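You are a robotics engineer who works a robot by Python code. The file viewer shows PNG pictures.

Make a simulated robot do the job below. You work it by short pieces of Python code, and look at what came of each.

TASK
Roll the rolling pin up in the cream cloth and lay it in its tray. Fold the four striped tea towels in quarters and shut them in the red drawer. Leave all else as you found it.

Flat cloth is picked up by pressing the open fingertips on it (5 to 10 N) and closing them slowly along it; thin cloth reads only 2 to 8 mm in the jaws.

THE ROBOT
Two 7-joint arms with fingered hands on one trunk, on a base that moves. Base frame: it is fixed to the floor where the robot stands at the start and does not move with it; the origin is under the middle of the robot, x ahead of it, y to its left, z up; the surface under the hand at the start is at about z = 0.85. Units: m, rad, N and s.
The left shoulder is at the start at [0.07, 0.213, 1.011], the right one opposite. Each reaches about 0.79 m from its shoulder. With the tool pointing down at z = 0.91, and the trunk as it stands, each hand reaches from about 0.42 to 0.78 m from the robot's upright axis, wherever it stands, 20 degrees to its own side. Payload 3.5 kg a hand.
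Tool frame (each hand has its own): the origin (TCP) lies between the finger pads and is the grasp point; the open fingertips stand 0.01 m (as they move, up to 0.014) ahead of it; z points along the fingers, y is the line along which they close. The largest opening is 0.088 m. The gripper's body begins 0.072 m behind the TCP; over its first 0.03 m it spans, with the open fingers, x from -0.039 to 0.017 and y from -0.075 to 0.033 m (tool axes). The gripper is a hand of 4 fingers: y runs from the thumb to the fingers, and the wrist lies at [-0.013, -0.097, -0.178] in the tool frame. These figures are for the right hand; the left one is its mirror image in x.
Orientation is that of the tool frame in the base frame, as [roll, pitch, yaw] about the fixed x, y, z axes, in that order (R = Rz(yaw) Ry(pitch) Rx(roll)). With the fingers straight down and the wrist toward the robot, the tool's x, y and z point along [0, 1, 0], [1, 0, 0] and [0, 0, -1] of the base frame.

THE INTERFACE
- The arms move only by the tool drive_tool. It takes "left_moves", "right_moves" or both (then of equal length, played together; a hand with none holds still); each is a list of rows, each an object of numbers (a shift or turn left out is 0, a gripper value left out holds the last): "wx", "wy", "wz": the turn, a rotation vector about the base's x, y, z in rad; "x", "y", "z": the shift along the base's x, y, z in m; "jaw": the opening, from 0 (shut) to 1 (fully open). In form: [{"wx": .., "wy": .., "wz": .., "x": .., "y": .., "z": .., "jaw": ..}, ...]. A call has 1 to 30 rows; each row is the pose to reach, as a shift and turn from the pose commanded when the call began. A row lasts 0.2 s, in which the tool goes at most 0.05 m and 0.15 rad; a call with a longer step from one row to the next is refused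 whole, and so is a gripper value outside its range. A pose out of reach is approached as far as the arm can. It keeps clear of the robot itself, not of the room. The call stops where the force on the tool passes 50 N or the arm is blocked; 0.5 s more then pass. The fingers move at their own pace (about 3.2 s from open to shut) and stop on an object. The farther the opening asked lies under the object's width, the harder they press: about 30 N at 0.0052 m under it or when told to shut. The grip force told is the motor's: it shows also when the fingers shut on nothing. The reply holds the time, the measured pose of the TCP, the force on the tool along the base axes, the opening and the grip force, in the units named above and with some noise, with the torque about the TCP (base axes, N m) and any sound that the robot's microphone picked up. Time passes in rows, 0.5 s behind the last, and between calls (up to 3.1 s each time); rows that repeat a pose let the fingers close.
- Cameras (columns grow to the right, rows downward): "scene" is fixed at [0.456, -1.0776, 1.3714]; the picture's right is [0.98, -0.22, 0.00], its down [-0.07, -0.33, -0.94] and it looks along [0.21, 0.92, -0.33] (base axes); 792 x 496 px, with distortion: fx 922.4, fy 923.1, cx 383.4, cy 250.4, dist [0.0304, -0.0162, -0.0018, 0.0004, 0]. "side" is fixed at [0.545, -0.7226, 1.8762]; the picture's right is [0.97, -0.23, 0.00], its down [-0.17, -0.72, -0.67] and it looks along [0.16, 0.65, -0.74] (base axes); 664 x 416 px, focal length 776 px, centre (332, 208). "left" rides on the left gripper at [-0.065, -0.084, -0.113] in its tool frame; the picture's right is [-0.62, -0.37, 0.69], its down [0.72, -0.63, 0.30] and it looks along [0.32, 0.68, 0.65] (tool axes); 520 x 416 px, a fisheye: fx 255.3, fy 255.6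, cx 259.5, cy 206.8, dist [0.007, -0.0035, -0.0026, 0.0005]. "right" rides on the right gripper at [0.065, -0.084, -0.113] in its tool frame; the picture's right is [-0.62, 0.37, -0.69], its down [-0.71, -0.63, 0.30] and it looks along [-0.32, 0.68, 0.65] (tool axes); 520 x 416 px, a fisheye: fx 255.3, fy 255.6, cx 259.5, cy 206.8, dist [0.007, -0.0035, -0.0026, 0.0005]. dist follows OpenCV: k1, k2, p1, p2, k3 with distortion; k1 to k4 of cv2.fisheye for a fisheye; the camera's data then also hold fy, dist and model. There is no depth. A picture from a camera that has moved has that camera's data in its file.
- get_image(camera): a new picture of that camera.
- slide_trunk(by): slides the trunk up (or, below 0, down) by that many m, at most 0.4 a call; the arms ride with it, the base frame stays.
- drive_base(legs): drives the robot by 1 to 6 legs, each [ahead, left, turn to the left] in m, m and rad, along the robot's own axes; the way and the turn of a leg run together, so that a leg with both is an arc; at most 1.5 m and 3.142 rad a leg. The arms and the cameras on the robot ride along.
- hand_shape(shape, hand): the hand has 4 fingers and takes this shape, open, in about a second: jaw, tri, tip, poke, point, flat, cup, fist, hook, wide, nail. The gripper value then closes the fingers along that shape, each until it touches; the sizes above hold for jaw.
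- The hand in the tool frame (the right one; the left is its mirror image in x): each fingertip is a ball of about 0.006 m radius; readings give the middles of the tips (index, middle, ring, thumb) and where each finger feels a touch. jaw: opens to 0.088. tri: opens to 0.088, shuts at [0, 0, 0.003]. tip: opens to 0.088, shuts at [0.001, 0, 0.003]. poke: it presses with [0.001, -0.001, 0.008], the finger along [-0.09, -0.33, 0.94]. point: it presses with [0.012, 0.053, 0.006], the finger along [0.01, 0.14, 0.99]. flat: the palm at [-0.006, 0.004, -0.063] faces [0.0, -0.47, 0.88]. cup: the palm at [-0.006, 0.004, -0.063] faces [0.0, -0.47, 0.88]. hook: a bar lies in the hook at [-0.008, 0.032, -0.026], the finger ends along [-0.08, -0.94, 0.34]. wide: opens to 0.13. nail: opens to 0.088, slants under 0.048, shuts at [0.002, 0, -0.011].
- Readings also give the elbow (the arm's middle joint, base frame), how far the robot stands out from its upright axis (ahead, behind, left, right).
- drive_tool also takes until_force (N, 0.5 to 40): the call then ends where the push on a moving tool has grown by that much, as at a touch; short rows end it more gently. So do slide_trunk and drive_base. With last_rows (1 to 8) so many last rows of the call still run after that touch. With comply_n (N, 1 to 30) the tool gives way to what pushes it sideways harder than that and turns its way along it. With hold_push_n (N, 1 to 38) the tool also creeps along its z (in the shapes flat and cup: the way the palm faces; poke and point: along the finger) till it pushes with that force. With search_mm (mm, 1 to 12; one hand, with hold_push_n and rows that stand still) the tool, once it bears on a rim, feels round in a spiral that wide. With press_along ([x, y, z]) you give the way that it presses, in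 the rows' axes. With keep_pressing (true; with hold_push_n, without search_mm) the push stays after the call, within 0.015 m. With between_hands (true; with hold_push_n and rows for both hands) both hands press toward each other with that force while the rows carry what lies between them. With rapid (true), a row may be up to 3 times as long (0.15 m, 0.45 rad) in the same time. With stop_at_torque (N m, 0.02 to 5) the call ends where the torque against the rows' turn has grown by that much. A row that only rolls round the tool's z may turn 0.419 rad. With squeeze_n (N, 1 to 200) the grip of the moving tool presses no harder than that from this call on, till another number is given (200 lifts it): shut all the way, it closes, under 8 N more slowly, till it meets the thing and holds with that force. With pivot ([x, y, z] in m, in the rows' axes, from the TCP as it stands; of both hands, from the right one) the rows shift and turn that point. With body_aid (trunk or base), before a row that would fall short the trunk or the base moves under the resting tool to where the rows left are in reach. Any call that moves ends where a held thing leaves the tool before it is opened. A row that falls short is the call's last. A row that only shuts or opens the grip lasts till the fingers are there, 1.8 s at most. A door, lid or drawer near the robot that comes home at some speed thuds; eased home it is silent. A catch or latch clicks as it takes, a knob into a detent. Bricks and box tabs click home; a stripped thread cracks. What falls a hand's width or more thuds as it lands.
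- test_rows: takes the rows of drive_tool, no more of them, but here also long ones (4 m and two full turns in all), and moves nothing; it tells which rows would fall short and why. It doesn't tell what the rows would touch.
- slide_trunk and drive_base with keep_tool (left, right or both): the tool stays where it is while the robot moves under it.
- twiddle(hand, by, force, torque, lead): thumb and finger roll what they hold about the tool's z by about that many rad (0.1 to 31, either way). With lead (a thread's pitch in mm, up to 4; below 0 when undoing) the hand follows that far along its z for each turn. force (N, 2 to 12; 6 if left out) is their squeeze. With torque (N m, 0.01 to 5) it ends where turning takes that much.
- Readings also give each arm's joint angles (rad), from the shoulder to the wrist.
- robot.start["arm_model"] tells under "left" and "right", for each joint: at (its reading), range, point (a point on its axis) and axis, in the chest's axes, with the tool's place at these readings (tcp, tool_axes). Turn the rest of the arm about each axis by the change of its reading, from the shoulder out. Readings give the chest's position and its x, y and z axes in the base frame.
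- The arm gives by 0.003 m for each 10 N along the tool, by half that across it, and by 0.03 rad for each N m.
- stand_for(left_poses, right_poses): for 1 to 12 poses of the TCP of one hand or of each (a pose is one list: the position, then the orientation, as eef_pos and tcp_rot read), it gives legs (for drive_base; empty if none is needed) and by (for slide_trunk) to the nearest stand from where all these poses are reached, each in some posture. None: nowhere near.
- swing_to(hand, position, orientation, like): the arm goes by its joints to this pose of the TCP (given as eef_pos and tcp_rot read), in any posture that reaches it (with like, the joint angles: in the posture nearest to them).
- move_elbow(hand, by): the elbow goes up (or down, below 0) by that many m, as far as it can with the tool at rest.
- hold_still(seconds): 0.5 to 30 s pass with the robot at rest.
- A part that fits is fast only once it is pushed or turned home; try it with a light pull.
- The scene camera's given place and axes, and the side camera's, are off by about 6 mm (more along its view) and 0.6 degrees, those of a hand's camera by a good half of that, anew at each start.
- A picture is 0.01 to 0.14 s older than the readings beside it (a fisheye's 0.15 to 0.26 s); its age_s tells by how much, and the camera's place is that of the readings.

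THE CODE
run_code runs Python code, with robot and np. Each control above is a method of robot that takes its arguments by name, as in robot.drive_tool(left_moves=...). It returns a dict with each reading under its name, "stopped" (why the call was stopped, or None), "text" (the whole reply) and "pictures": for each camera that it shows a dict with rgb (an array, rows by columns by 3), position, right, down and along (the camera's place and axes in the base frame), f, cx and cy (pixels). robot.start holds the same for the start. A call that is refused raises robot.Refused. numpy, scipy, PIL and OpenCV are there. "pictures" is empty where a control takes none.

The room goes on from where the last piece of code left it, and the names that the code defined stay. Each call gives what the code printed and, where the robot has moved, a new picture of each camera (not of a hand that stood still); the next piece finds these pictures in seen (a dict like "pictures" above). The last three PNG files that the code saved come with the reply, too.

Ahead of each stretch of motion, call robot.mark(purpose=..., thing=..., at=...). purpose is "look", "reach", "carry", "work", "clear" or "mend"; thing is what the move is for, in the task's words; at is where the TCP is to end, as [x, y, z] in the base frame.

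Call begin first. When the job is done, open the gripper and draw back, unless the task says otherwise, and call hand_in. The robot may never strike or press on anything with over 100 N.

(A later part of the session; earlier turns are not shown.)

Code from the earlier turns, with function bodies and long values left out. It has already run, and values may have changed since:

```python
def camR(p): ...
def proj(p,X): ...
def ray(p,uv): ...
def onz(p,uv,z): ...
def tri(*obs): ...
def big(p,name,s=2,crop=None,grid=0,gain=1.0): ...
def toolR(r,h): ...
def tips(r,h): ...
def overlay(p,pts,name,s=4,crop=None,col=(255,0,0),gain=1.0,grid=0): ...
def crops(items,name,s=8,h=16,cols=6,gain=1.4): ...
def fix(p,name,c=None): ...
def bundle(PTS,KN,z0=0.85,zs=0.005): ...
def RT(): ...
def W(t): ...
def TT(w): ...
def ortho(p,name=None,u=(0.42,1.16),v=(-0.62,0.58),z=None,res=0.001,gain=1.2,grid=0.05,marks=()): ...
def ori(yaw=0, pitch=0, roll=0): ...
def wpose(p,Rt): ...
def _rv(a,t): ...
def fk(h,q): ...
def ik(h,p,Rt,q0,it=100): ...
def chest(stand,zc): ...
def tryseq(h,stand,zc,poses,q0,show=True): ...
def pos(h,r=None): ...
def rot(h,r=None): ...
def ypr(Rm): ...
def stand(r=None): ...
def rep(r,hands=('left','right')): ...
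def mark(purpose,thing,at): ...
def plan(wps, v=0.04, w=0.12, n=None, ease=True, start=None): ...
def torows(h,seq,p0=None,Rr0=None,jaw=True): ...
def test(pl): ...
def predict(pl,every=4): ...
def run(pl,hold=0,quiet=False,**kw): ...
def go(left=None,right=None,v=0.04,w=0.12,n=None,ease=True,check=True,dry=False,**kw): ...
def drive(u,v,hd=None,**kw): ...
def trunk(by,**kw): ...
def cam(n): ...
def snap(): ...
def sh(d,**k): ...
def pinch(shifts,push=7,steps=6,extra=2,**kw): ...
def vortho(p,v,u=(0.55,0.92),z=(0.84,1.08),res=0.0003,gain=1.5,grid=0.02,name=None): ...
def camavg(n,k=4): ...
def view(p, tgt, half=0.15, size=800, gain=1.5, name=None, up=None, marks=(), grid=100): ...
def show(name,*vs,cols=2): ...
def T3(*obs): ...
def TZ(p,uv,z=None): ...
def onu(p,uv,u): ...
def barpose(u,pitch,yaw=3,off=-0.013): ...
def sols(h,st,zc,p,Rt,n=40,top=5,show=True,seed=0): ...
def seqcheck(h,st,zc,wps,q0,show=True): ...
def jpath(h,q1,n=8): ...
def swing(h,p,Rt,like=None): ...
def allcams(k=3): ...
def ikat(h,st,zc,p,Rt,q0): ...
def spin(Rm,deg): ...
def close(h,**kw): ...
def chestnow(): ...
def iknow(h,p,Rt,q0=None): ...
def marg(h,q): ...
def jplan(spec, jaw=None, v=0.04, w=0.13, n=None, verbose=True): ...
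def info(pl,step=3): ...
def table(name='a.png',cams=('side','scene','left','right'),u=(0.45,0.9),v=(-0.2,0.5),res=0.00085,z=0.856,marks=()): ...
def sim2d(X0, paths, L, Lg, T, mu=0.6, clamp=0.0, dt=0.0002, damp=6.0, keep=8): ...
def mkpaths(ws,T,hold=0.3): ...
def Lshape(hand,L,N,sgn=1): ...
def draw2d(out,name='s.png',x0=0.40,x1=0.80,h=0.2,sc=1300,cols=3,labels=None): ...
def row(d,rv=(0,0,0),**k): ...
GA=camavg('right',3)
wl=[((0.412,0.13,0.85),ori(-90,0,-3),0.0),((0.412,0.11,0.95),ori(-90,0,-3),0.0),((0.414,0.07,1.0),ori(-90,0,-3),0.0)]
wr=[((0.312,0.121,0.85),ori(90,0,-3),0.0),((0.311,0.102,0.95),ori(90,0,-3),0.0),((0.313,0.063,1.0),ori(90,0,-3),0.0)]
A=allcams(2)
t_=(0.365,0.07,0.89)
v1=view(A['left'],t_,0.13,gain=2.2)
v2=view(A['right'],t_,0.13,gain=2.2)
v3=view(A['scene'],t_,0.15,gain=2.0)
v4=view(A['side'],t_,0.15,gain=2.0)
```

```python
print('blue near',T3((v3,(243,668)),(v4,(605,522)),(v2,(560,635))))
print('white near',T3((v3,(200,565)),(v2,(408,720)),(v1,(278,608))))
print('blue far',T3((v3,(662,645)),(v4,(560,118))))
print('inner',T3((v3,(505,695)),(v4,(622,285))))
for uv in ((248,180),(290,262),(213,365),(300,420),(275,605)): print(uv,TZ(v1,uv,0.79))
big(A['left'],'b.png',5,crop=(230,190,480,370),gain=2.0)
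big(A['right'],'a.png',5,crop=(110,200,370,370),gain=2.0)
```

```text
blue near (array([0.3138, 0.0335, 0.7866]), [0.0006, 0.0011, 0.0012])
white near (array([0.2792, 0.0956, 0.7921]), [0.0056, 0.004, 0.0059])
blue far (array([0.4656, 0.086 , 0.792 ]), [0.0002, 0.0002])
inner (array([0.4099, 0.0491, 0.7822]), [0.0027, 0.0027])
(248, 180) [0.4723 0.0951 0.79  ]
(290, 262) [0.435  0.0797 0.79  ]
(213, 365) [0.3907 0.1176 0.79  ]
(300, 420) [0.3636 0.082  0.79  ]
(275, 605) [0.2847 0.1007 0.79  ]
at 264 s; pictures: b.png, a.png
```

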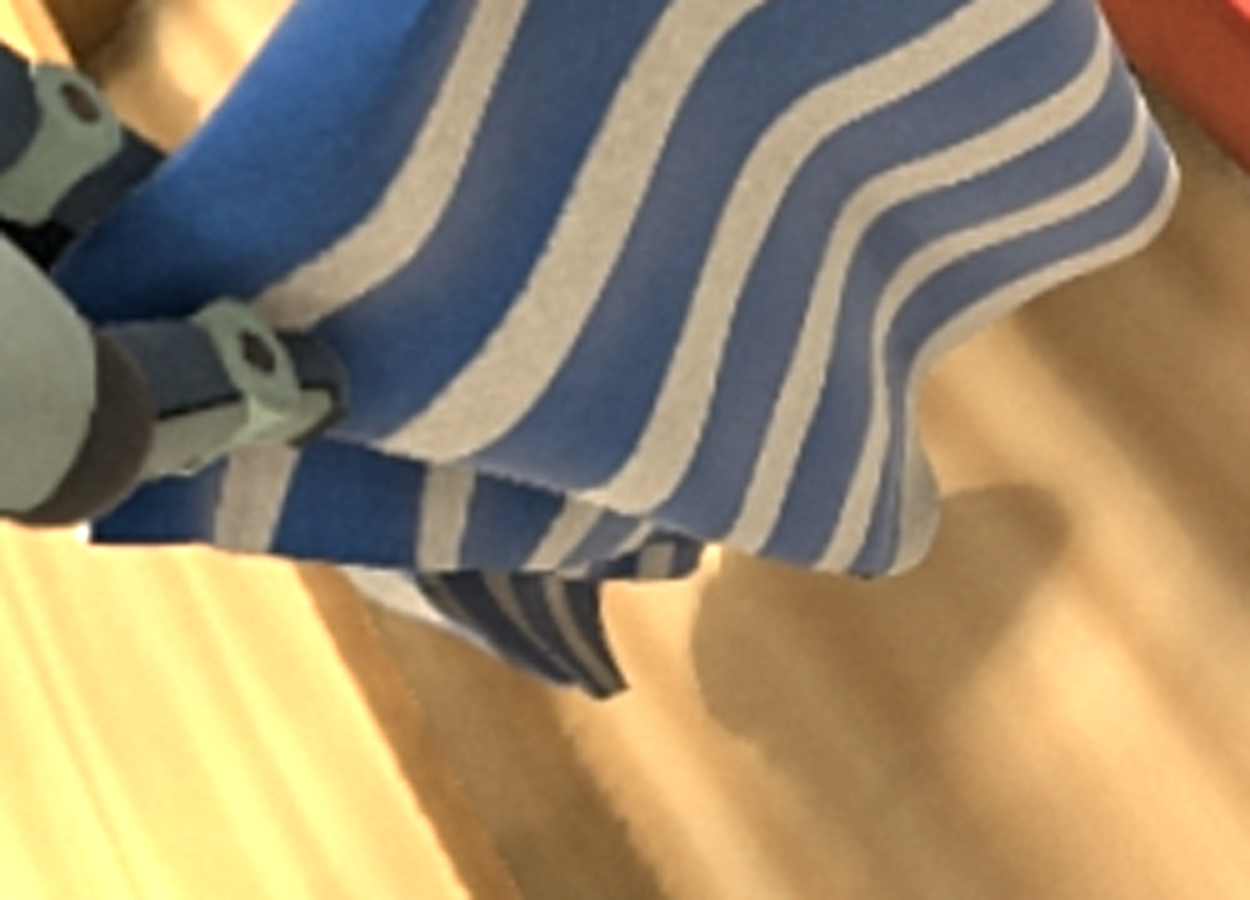

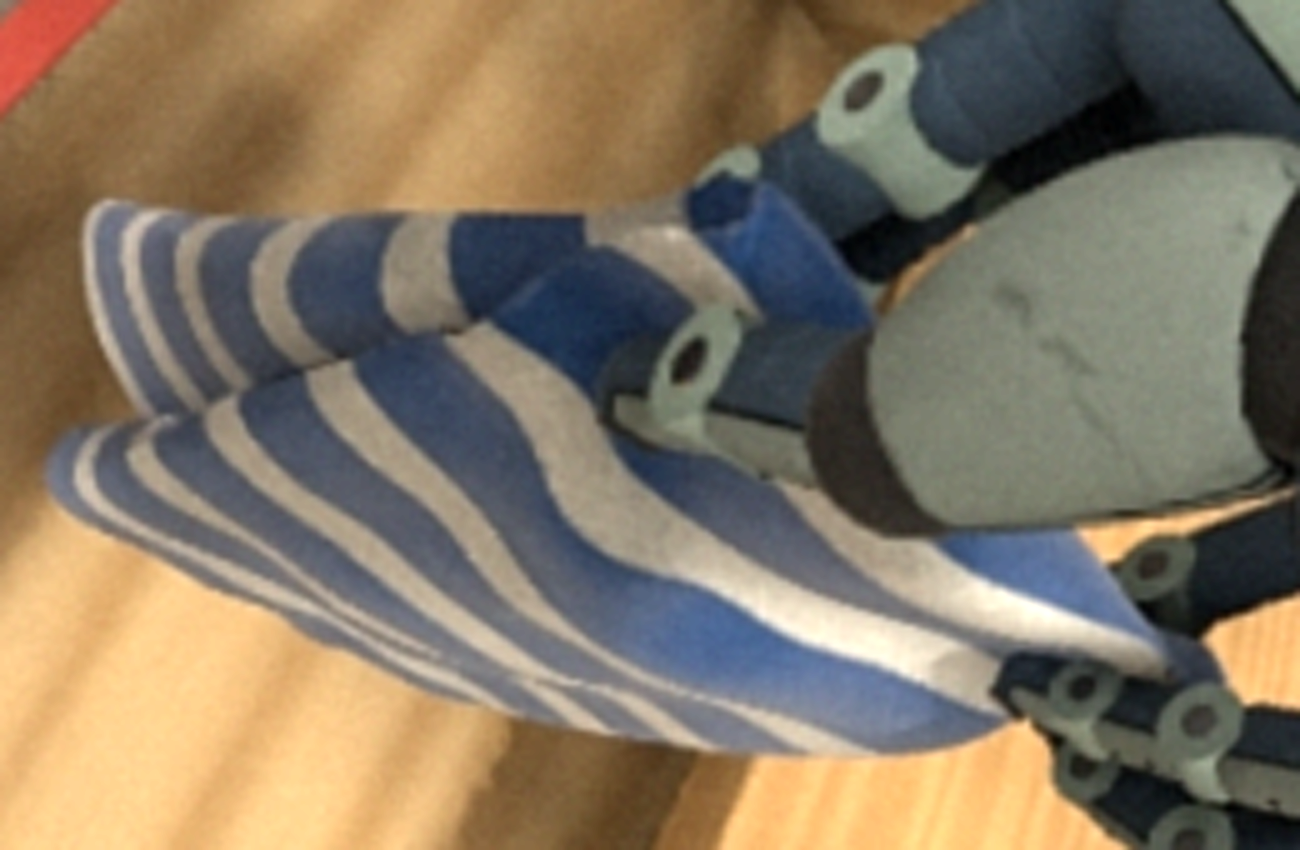

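```python
P=[(0.070,0.955),(0.10,0.941),(0.155,0.935),(0.22,0.918),(0.28,0.875),(0.325,0.818),(0.352,0.770)]
wl=[((0.414,v_+0.003,z_),ori(-90,0,-3),0.0) for v_,z_ in P]; wr=[((0.313,v_-0.003,z_),ori(90,0,-3),0.0) for v_,z_ in P]
pl=go(left=wl,right=wr,v=0.022,dry=True)
```

```text
20 rows ['every row is in reach']
  predict left max err 0.0001 elbow max v 0.442 end [0.24 0.44 1.16] q [ 1.51  0.31  0.19  0.92 -0.59 -0.83 -1.59]
  predict right max err 0.0001 elbow max v 0.025 end [0.29 0.03 1.13] q [ 1.38 -0.23  0.95  1.17  0.32  0.04 -1.55]
at 264 s; pictures: scene, side
```

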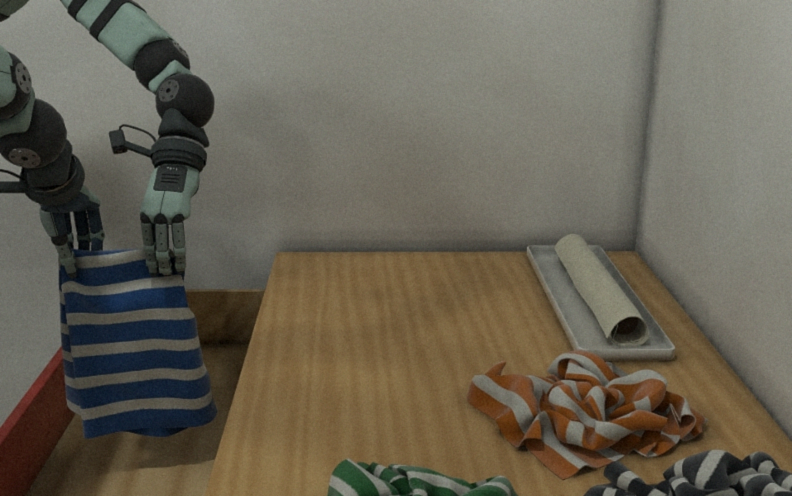

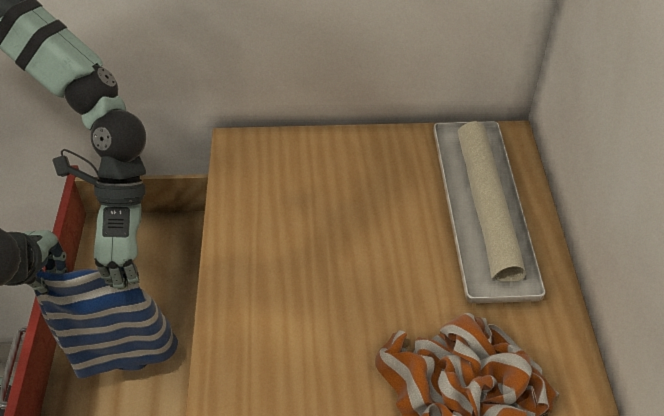

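```python
mark('carry','blue striped tea towel',(0.414,0.355,0.770))
r=run(pl)
```

```text
t=268.8 stopped: None | stand [-0.068  0.102  7.761] zc 1.199
   * left joints allow a turn about the tool's z of : [0.524, -1.222]
   * right joints allow a turn about the tool's z of : [1.047, -0.524]
   left [0.4142 0.3545 0.7697] ypr [-90.2   0.   -3.2] w 0.0 g 30.2 F [-1.4 -0.9  0.5] elb [0.24 0.44 1.16] q [ 1.53  0.31  0.18  0.96 -0.58 -0.82 -1.6 ]
   right [0.3127 0.3496 0.7696] ypr [89.8 -0.1 -2.9] w 0.0 g 29.8 F [ 0.2  1.3 -0.7] elb [0.29 0.02 1.13] q [ 1.39 -0.22  0.95  1.2   0.33  0.05 -1.54]
at 269 s; pictures: scene, right, left, side
```

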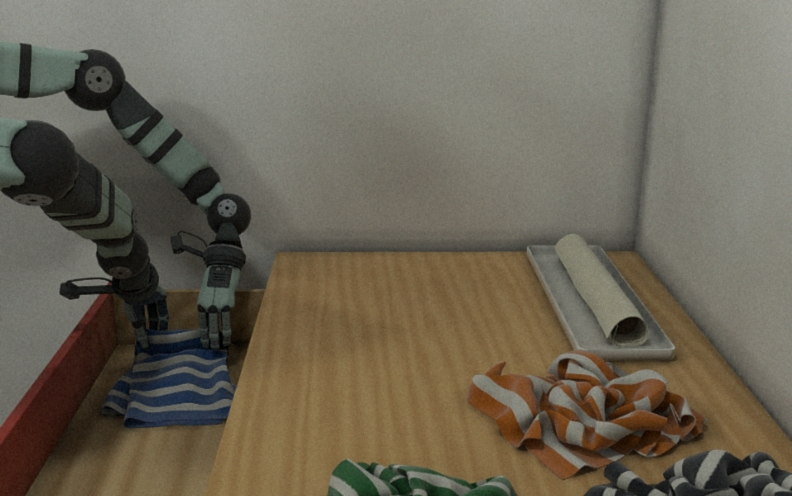

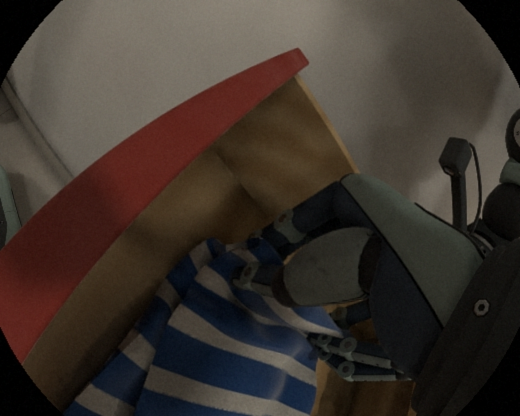

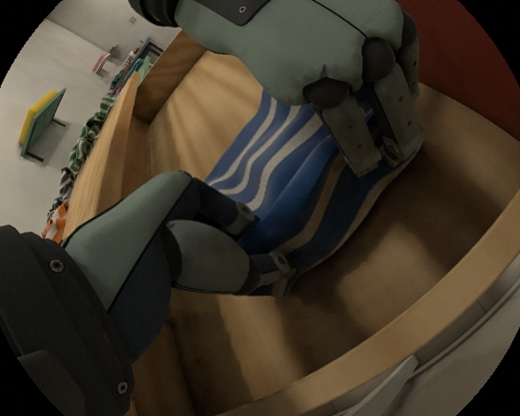

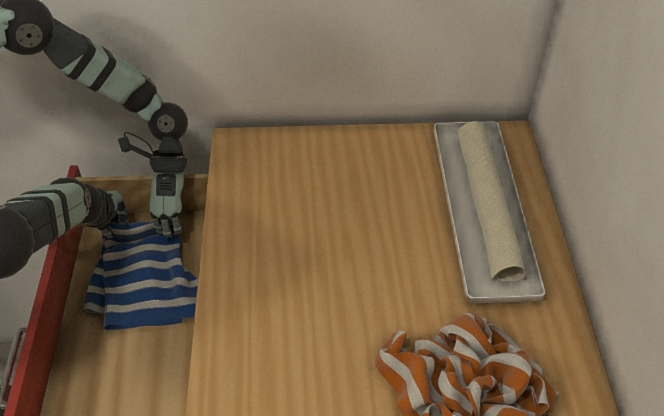

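```python
A=allcams(2)
t_=(0.37,0.25,0.745)
v1=view(A['left'],t_,0.13,gain=2.2); v2=view(A['right'],t_,0.13,gain=2.2); v3=view(A['scene'],t_,0.15,gain=2.0); v4=view(A['side'],t_,0.15,gain=2.0)
show('c.png',v1,v2,v3,v4)
```

```text
at 269 s; pictures: c.png
```

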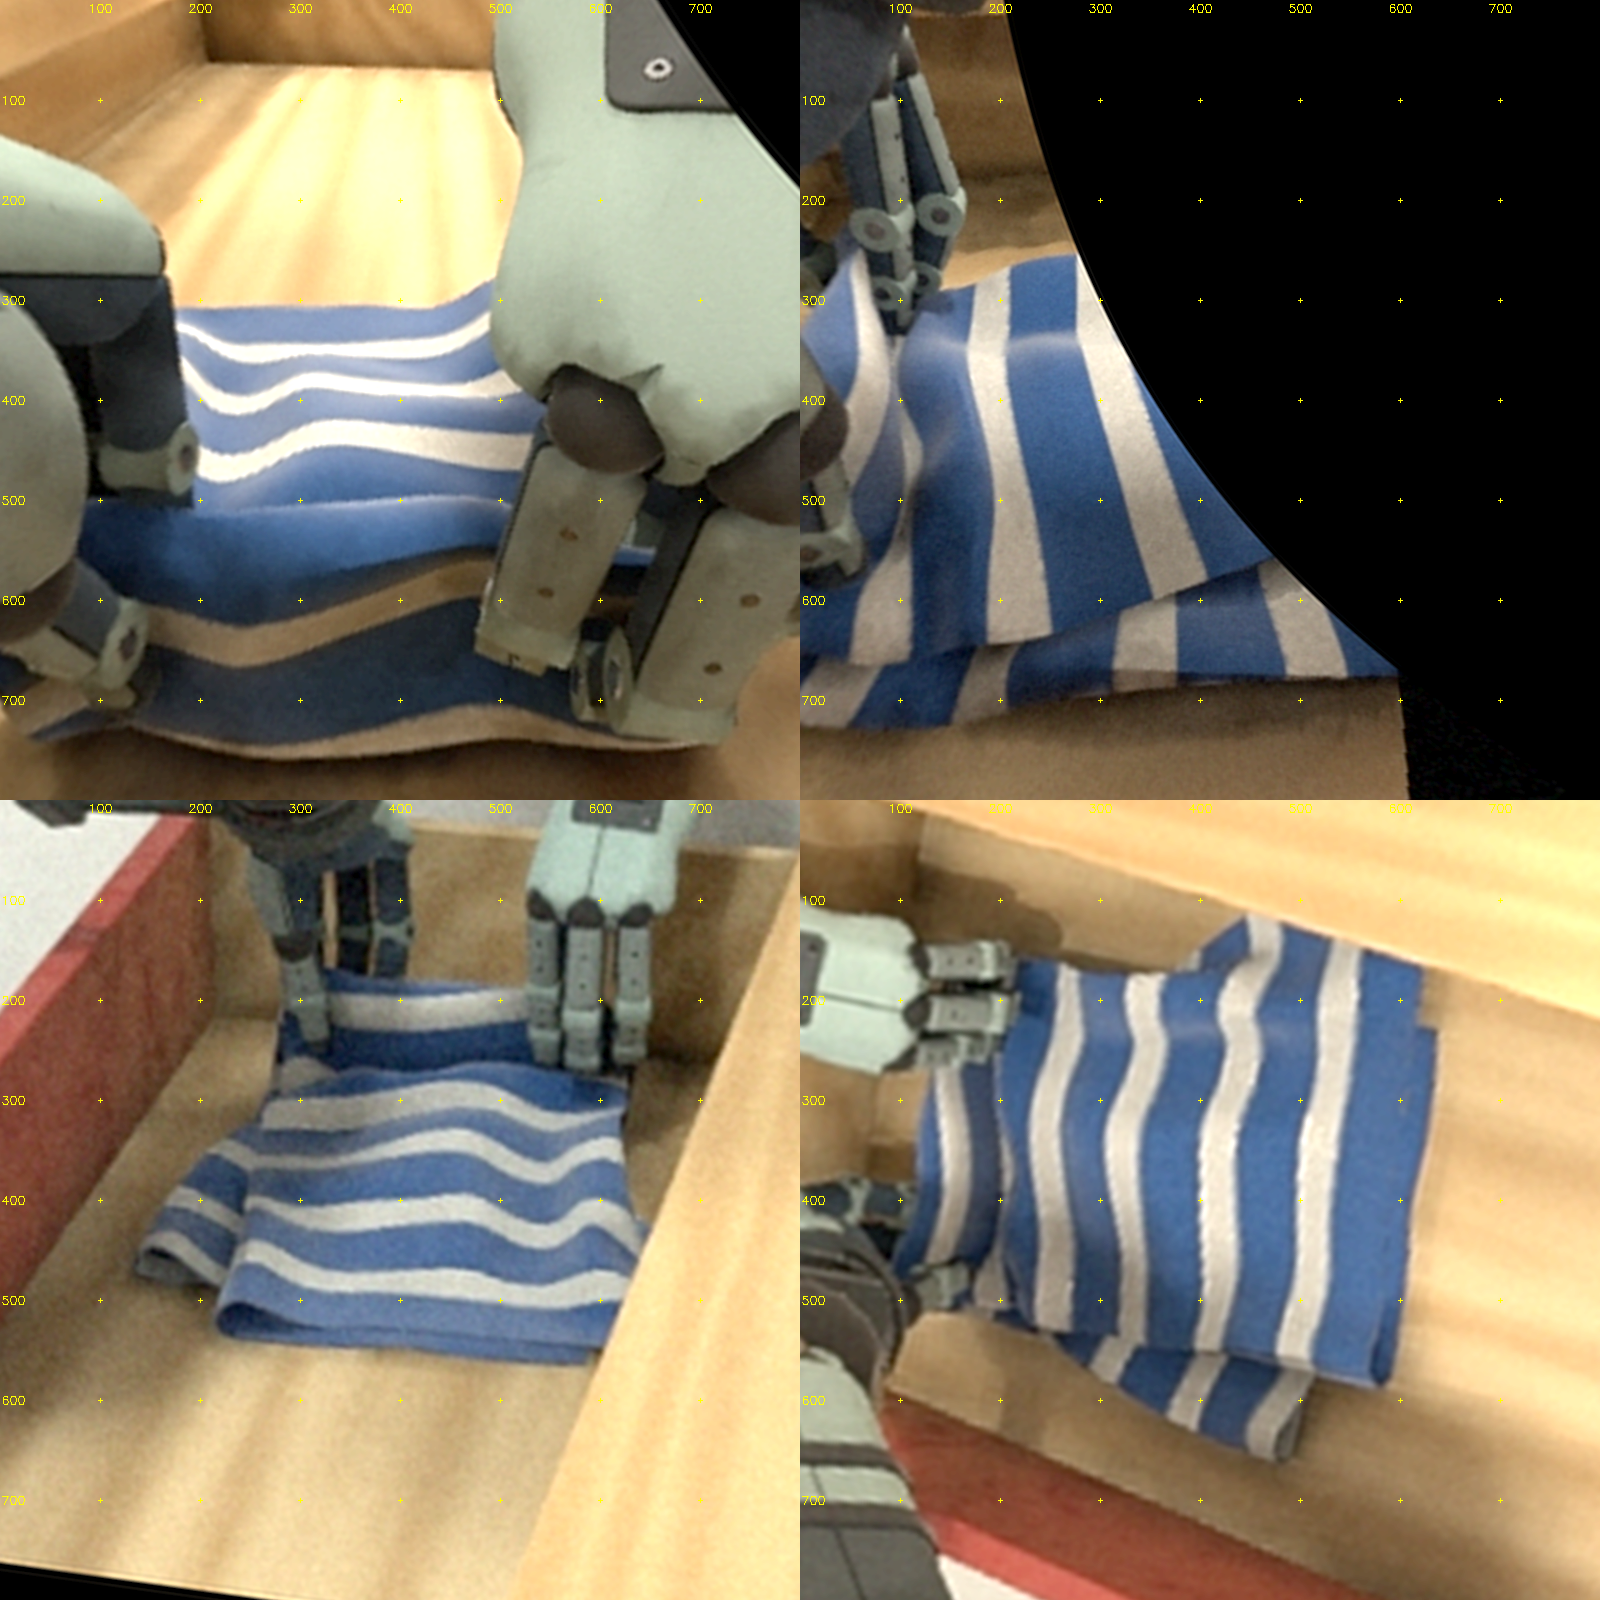

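```python
P=[(0.345,0.86),(0.352,0.95),(0.365,0.975)]
wl=[((0.409,v_+0.003,z_),ori(-90,0,-3),0.0) for v_,z_ in P]; wr=[((0.308,v_-0.003,z_),ori(90,0,-3),0.0) for v_,z_ in P]
mark('mend','blue striped tea towel',(0.409,0.10,0.77))
r=go(left=wl,right=wr,v=0.022)
```

```text
t=271.4 stopped: None | stand [-0.068  0.102  7.761] zc 1.202
   * left joints allow a turn about the tool's z of : [2.094, -1.222]
   * right joints allow a turn about the tool's z of : [1.047, -0.873]
   left [0.409  0.3685 0.9758] ypr [-89.6   0.1  -2.6] w 0.0 g 30.1 F [-2.5 -1.  -0.4] elb [0.2  0.45 1.33] q [ 2.16  0.35  0.03  1.41 -0.62 -0.92 -1.48]
   right [0.3077 0.3628 0.9748] ypr [89.8 -0.1 -2.8] w 0.0 g 30.2 F [ 1.6  1.7 -0.7] elb [0.3  0.   1.27] q [ 1.84 -0.14  1.26  1.51  0.62 -0.06 -1.25]
at 272 s; pictures: scene, right, left, side
```

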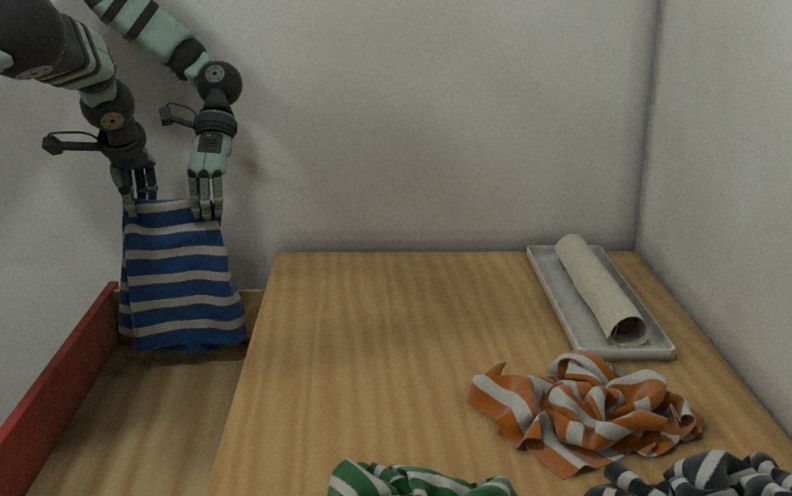

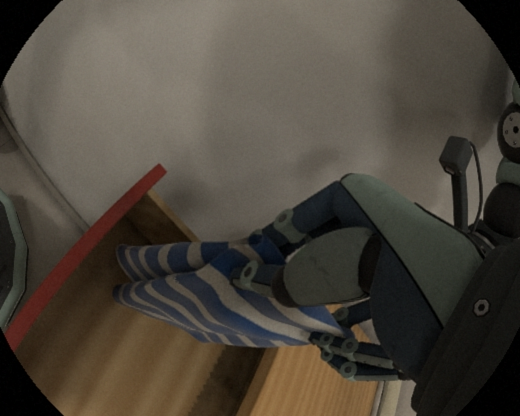

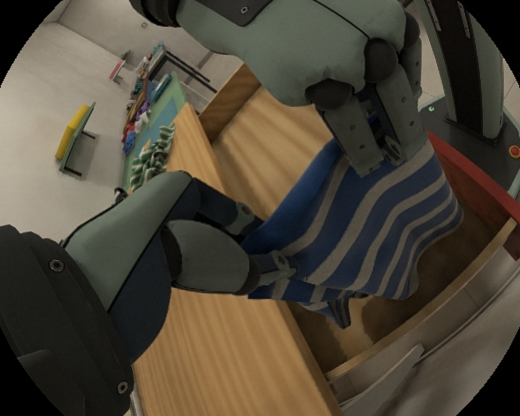

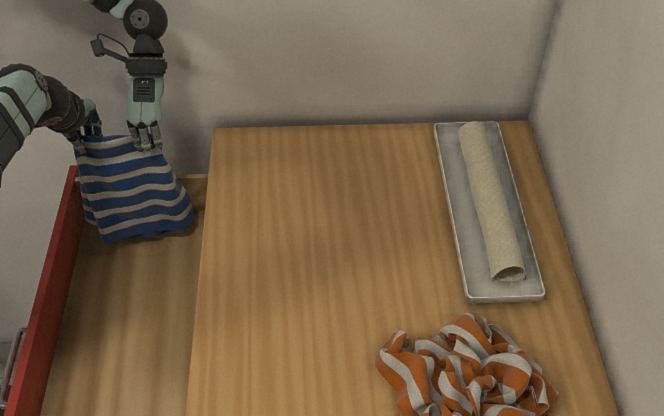

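```python
A=allcams(2)
t_=(0.36,0.365,0.865)
v1=view(A['left'],t_,0.13,gain=2.2); v2=view(A['right'],t_,0.13,gain=2.2); v3=view(A['scene'],t_,0.15,gain=2.0); v4=view(A['side'],t_,0.15,gain=2.0)
show('c.png',v1,v2,v3,v4)
```

```text
at 273 s; pictures: c.png
```

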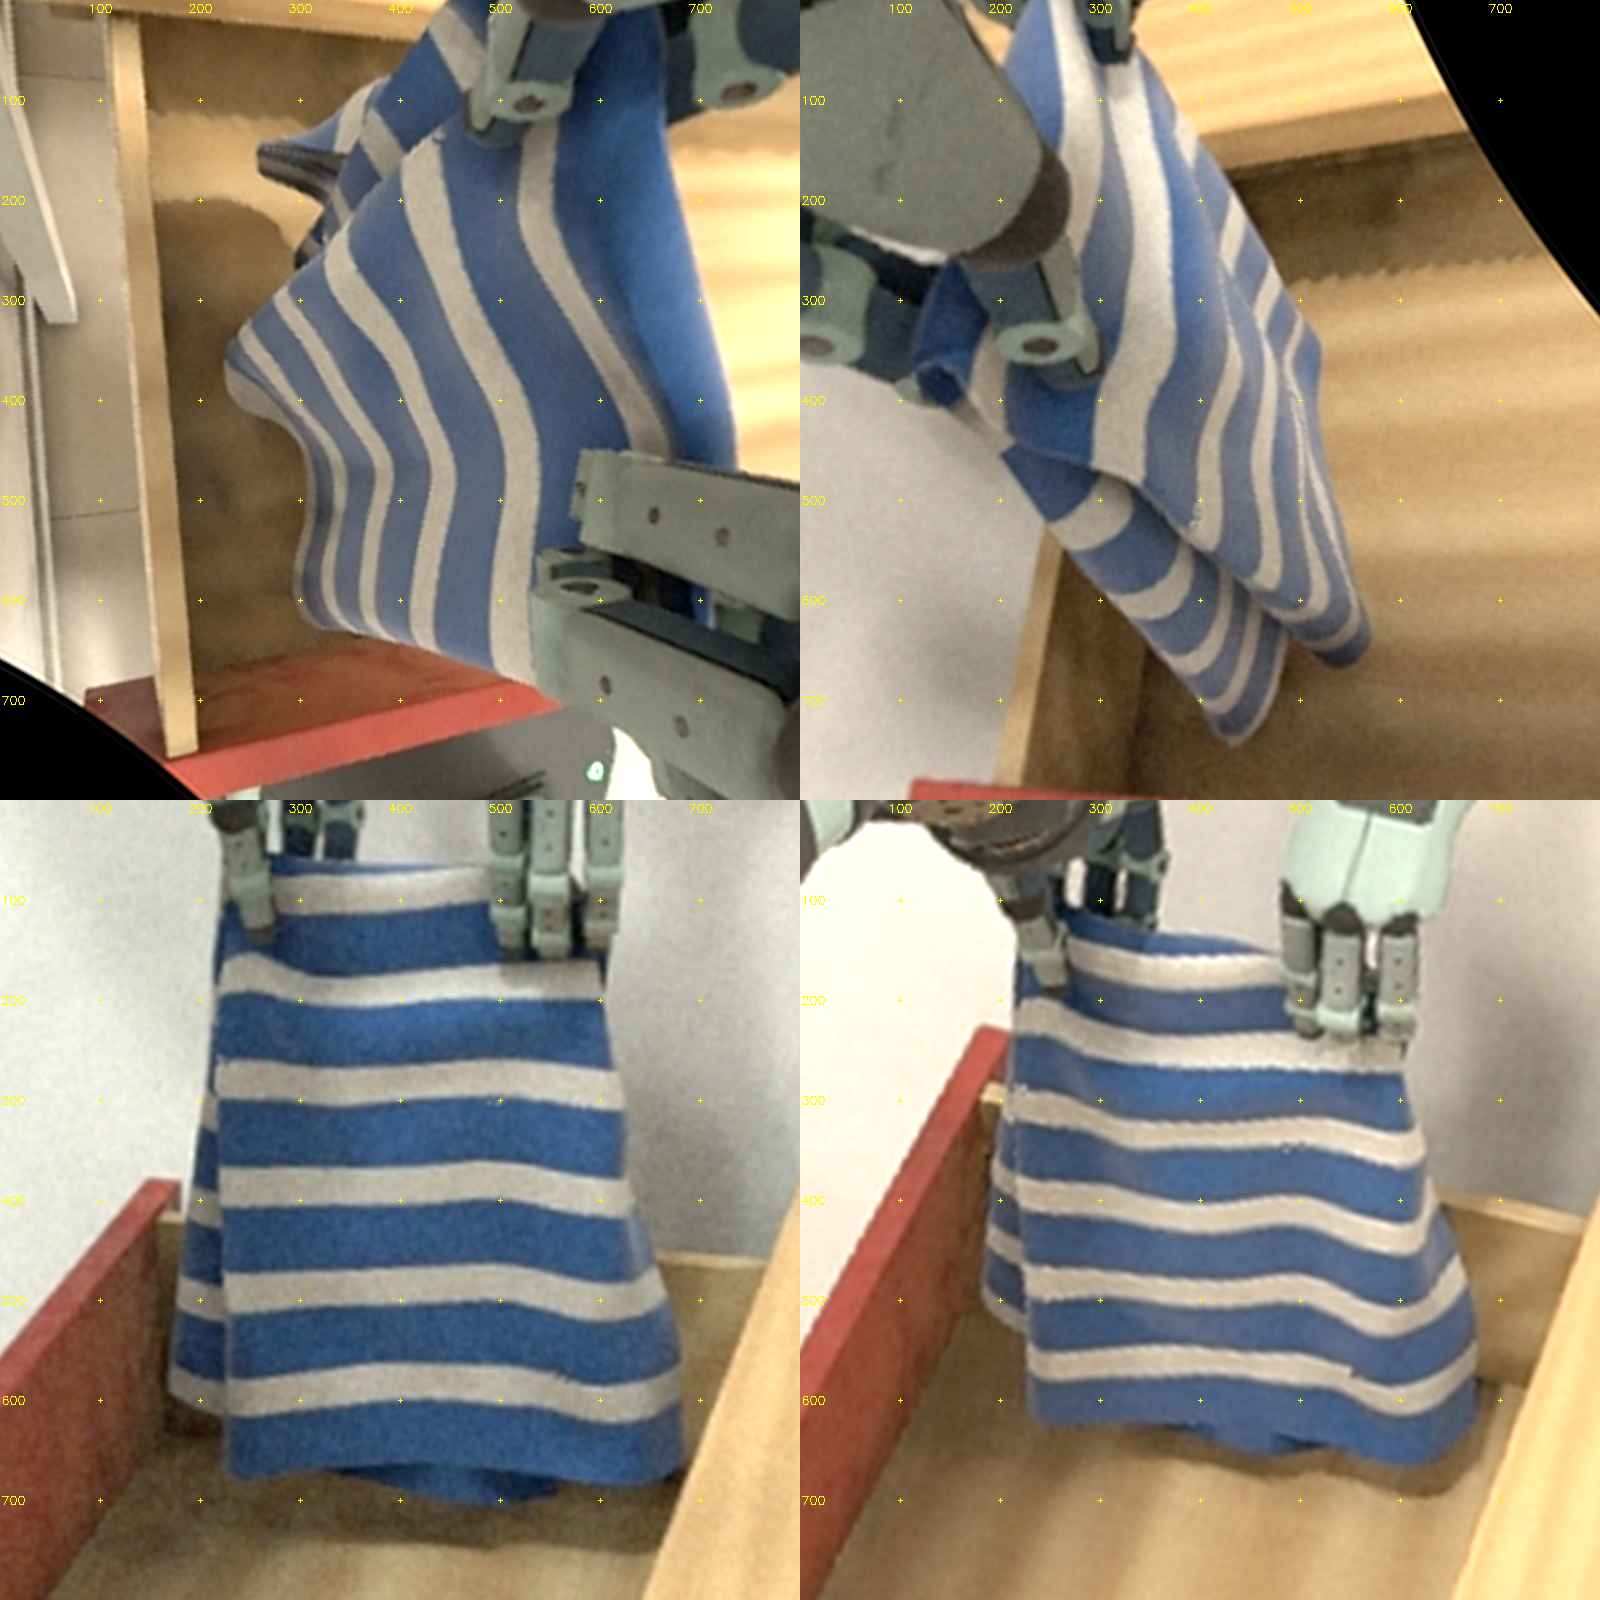

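```python
P=[(0.360,0.956),(0.33,0.942),(0.278,0.936),(0.215,0.919),(0.158,0.876),(0.115,0.818),(0.092,0.770)]
wl=[((0.409,v_+0.003,z_),ori(-90,0,-3),0.0) for v_,z_ in P]; wr=[((0.308,v_-0.003,z_),ori(90,0,-3),0.0) for v_,z_ in P]
mark('carry','blue striped tea towel',(0.409,0.095,0.77))
r=go(left=wl,right=wr,v=0.022)
```

```text
t=277.7 stopped: None | stand [-0.068  0.102  7.761] zc 1.203
   * left joints allow a turn about the tool's z of : [0.524, -1.222]
   * right joints allow a turn about the tool's z of : [2.269, -1.745]
   left [0.4096 0.0953 0.7691] ypr [-90.2   0.2  -3.1] w 0.0 g 30.1 F [-1.5 -1.1  0.3] elb [0.27 0.3  1.16] q [ 1.53 -0.18  0.31  1.02 -0.39 -0.5  -1.33]
   right [0.3086 0.0882 0.7702] ypr [90.   0.  -3.3] w 0.0 g 30.7 F [ 0.2  1.4 -1. ] elb [ 0.3  -0.22  1.16] q [ 1.46  0.61  0.83  1.91  0.17  0.17 -1.99]
at 278 s; pictures: scene, right, left, side
```

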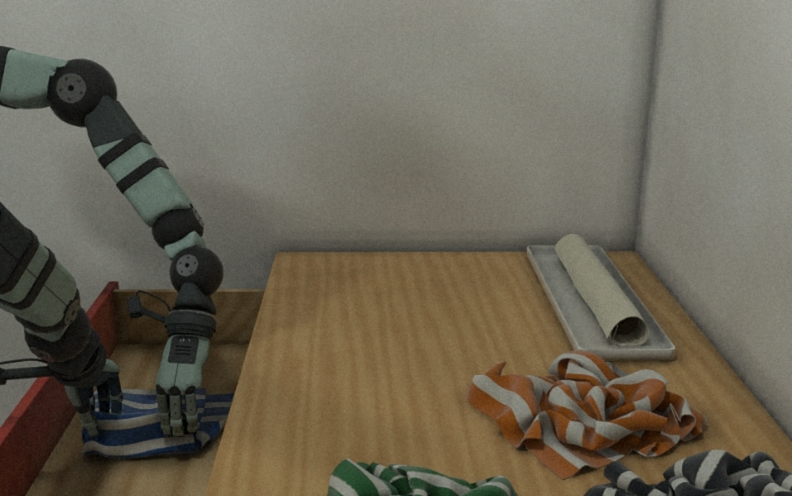

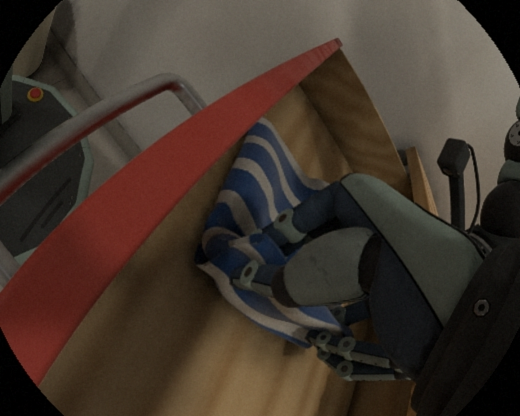

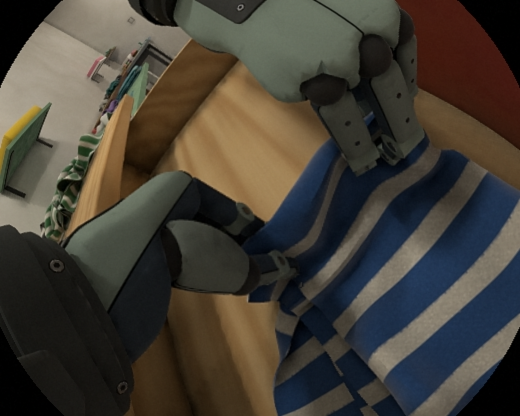

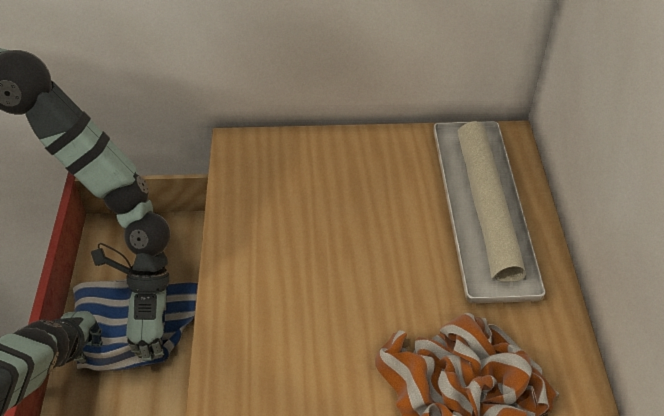

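```python
A=allcams(2)
t_=(0.37,0.21,0.745)
v1=view(A['left'],t_,0.13,gain=2.2); v2=view(A['right'],t_,0.13,gain=2.2); v3=view(A['scene'],t_,0.15,gain=2.0); v4=view(A['side'],t_,0.15,gain=2.0)
show('c.png',v1,v2,v3,v4)
```

```text
at 278 s; pictures: c.png
```

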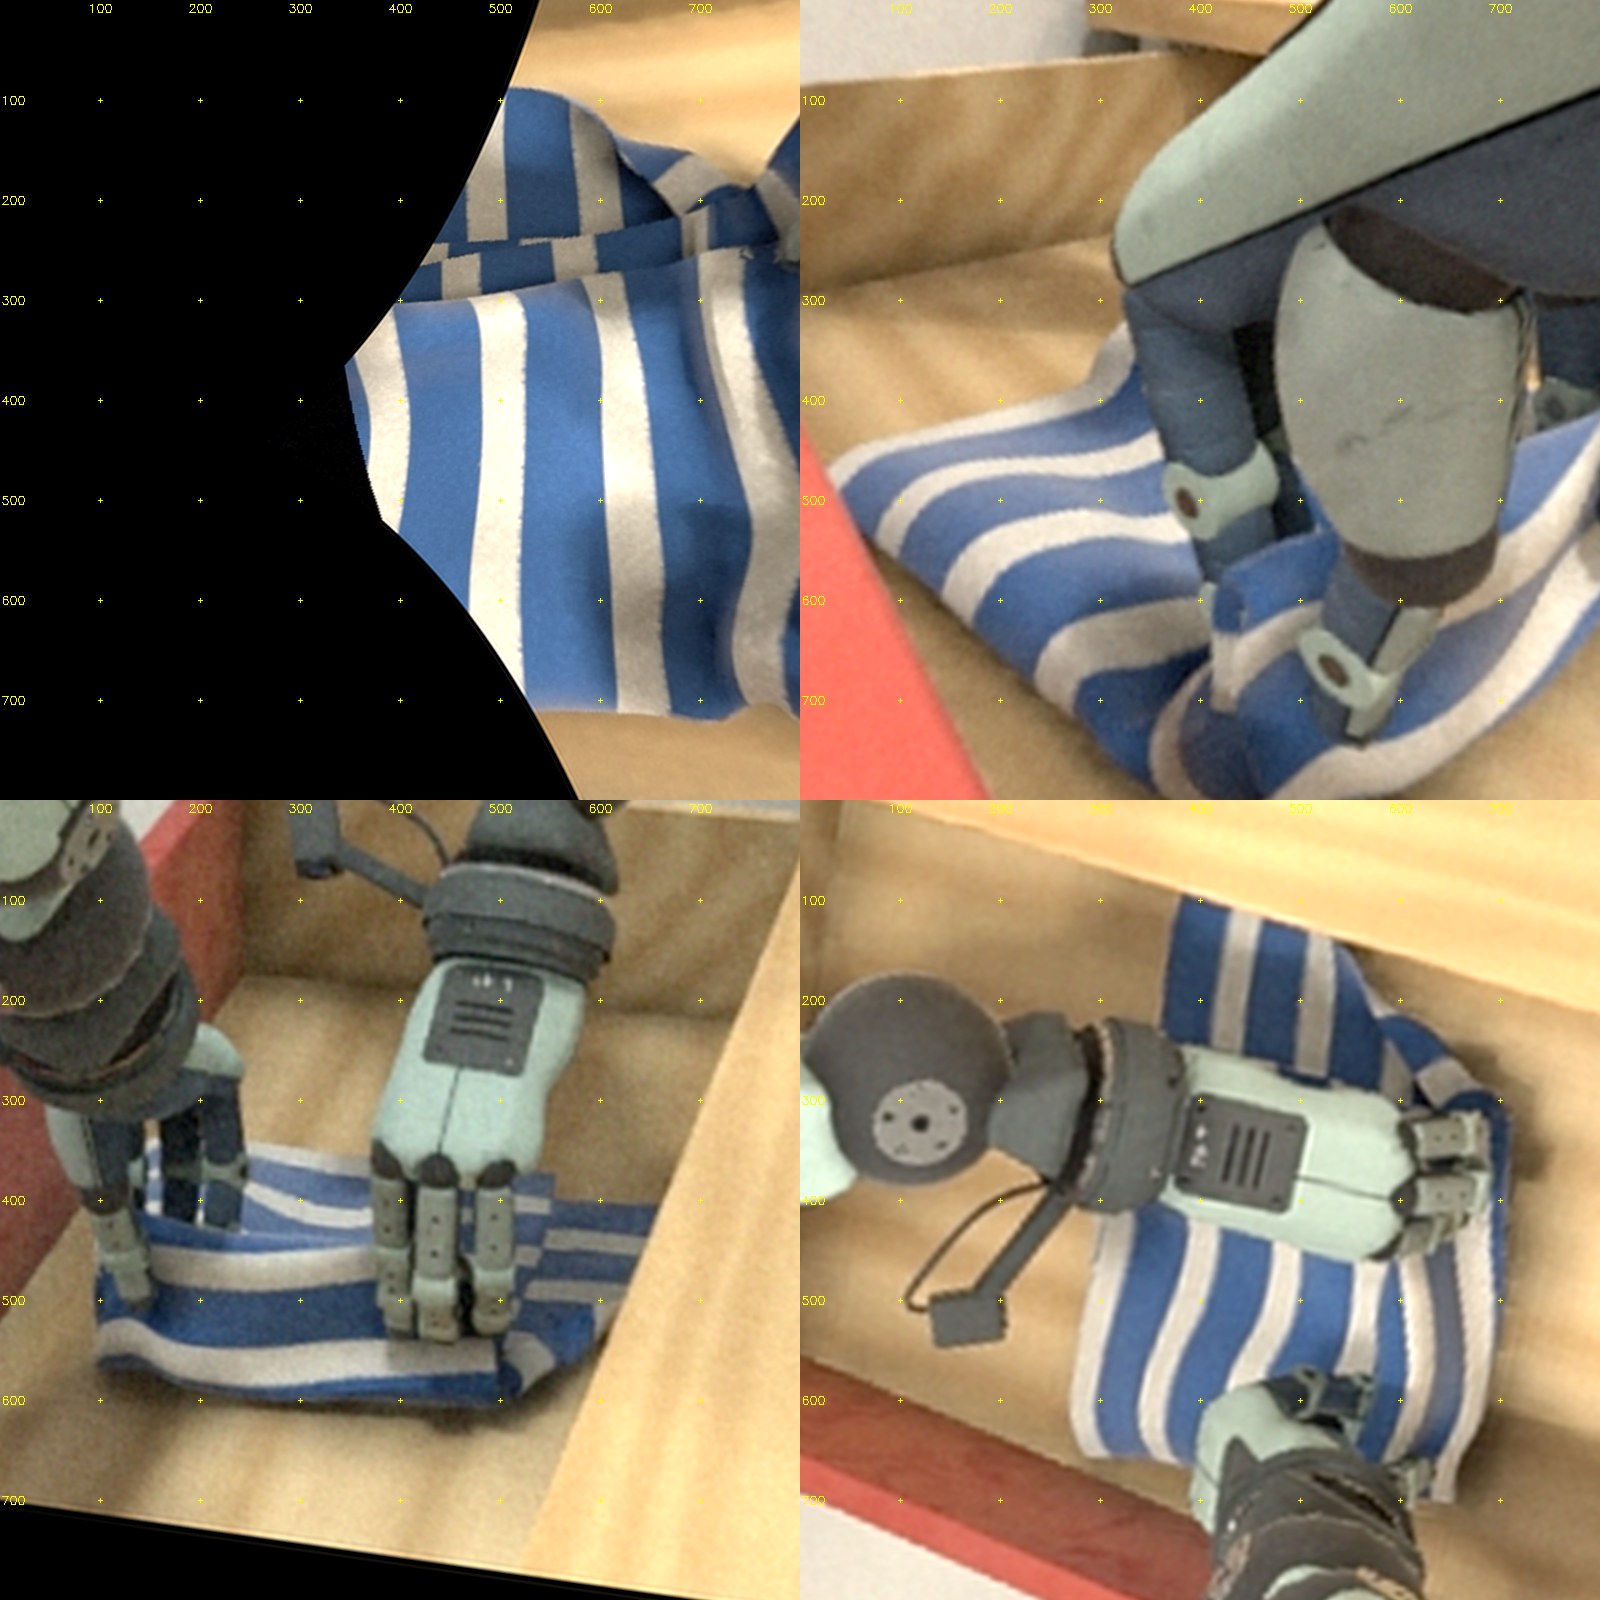

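```python
mark('clear','blue striped tea towel',(0.30,0.07,0.83))
wl=[((0.409,0.093,0.770),ori(-90,0,-3),0.15),((0.409,0.088,0.775),ori(-90,0,-3),0.36),((0.412,0.095,0.83),ori(-88,0,-3),0.42)]
wr=[((0.308,0.086,0.770),ori(90,0,-3),0.15),((0.307,0.081,0.775),ori(90,0,-2),0.36),((0.295,0.065,0.83),ori(90,0,5),0.42)]
L=plan({'left':wl[:2],'right':wr[:2]},n=6); r=run(L,quiet=True)
mark('reach','red drawer',(0.262,0.03,0.803))
wl=[wl[2],((0.42,0.15,0.93),ori(-55,5,0),0.42),((0.43,0.20,0.98),ori(-25,15,0),0.42)]
wr=[wr[2],((0.272,0.04,0.825),ori(90,0,10),0.3),((0.262,0.03,0.803),ori(90,0,10),0.2)]
r=go(left=wl,right=wr)
mark('work','red drawer',(0.21,0.03,0.803))
r=go(right=[((0.209,0.03,0.803),ori(90,0,10),0.2)],v=0.01,until_force=20)
```

```text
t=282.6 stopped: None | stand [-0.068  0.102  7.761] zc 1.202
   * left joints allow a turn about the tool's z of : [2.967, -2.443]
   * right joints allow a turn about the tool's z of : [1.047, -1.92]
   left [0.429  0.1999 0.9812] ypr [-24.6  15.2  -0.2] w 0.0356 g 0.0 F [ 0.  -0.5  0. ] elb [0.2  0.39 1.38] q [ 2.3   0.17  0.43  2.1  -0.02  0.55 -0.58]
   right [0.2618 0.0304 0.803 ] ypr [90.  0. 10.] w 0.0178 g 0.0 F [-1.1  1.3 -0.3] elb [ 0.27 -0.27  1.18] q [ 1.59  0.82  0.77  2.05  0.28 -0.06 -1.92]
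t=285.1 stopped: None | stand [-0.068  0.102  7.761] zc 1.201
   * right_touch : [[0.0091, 0.0147, 0.0068], None, None, None]
   * right joints allow a turn about the tool's z of : [0.873, -1.92]
   right [0.2147 0.0299 0.8032] ypr [89.5 -0.   9.5] w 0.0178 g 0.1 F [ 7.1  1.1 -1.6] elb [ 0.26 -0.28  1.18] q [ 1.55  0.87  0.75  2.21  0.26  0.11 -1.95]
at 285 s; pictures: scene, right, left, side
```

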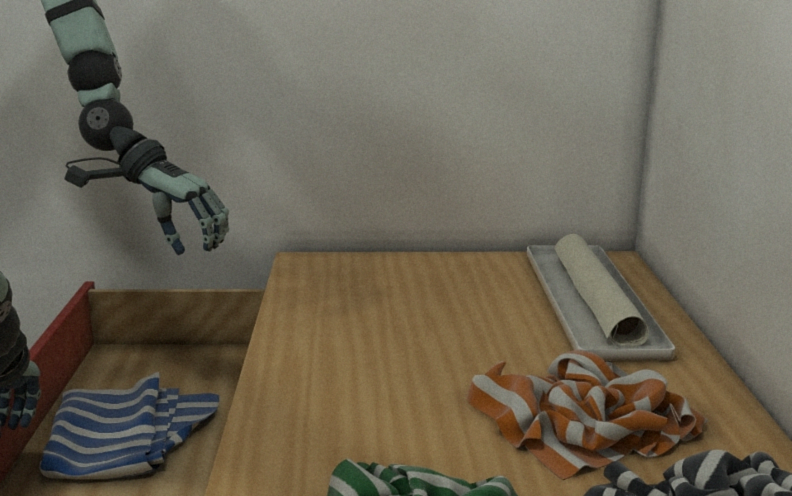

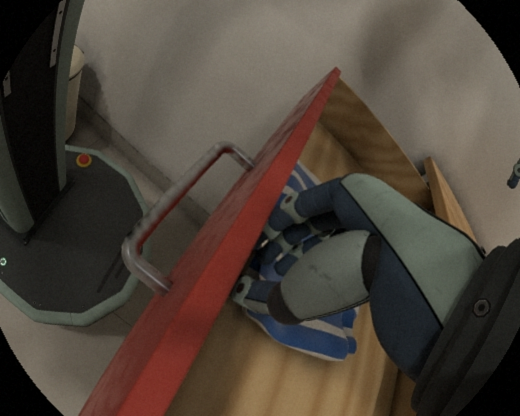

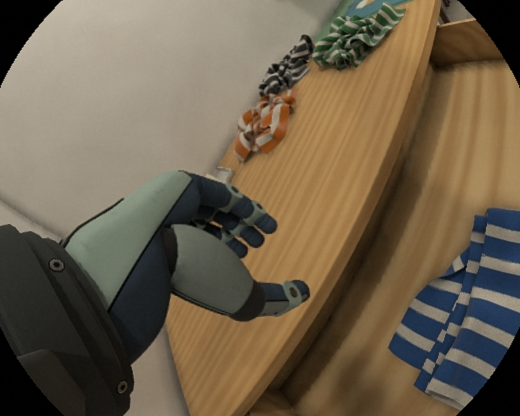

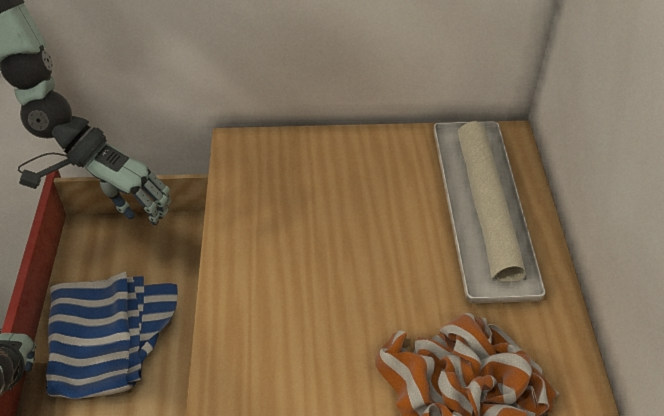

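```python
A=allcams(3)
table(cams=('side','scene'),u=(0.15,0.56),v=(-0.05,0.48),res=0.0007,z=0.735)
t_=(0.86,-0.04,0.88)
v3=view(A['scene'],t_,0.15,gain=1.6); v4=view(A['side'],t_,0.15,gain=1.5); v1=view(A['left'],t_,0.15,gain=1.7); v2=view(GA,t_,0.15,gain=1.7)
show('c.png',v1,v2,v3,v4)
```

```text
at 285 s; pictures: a.png, c.png
```

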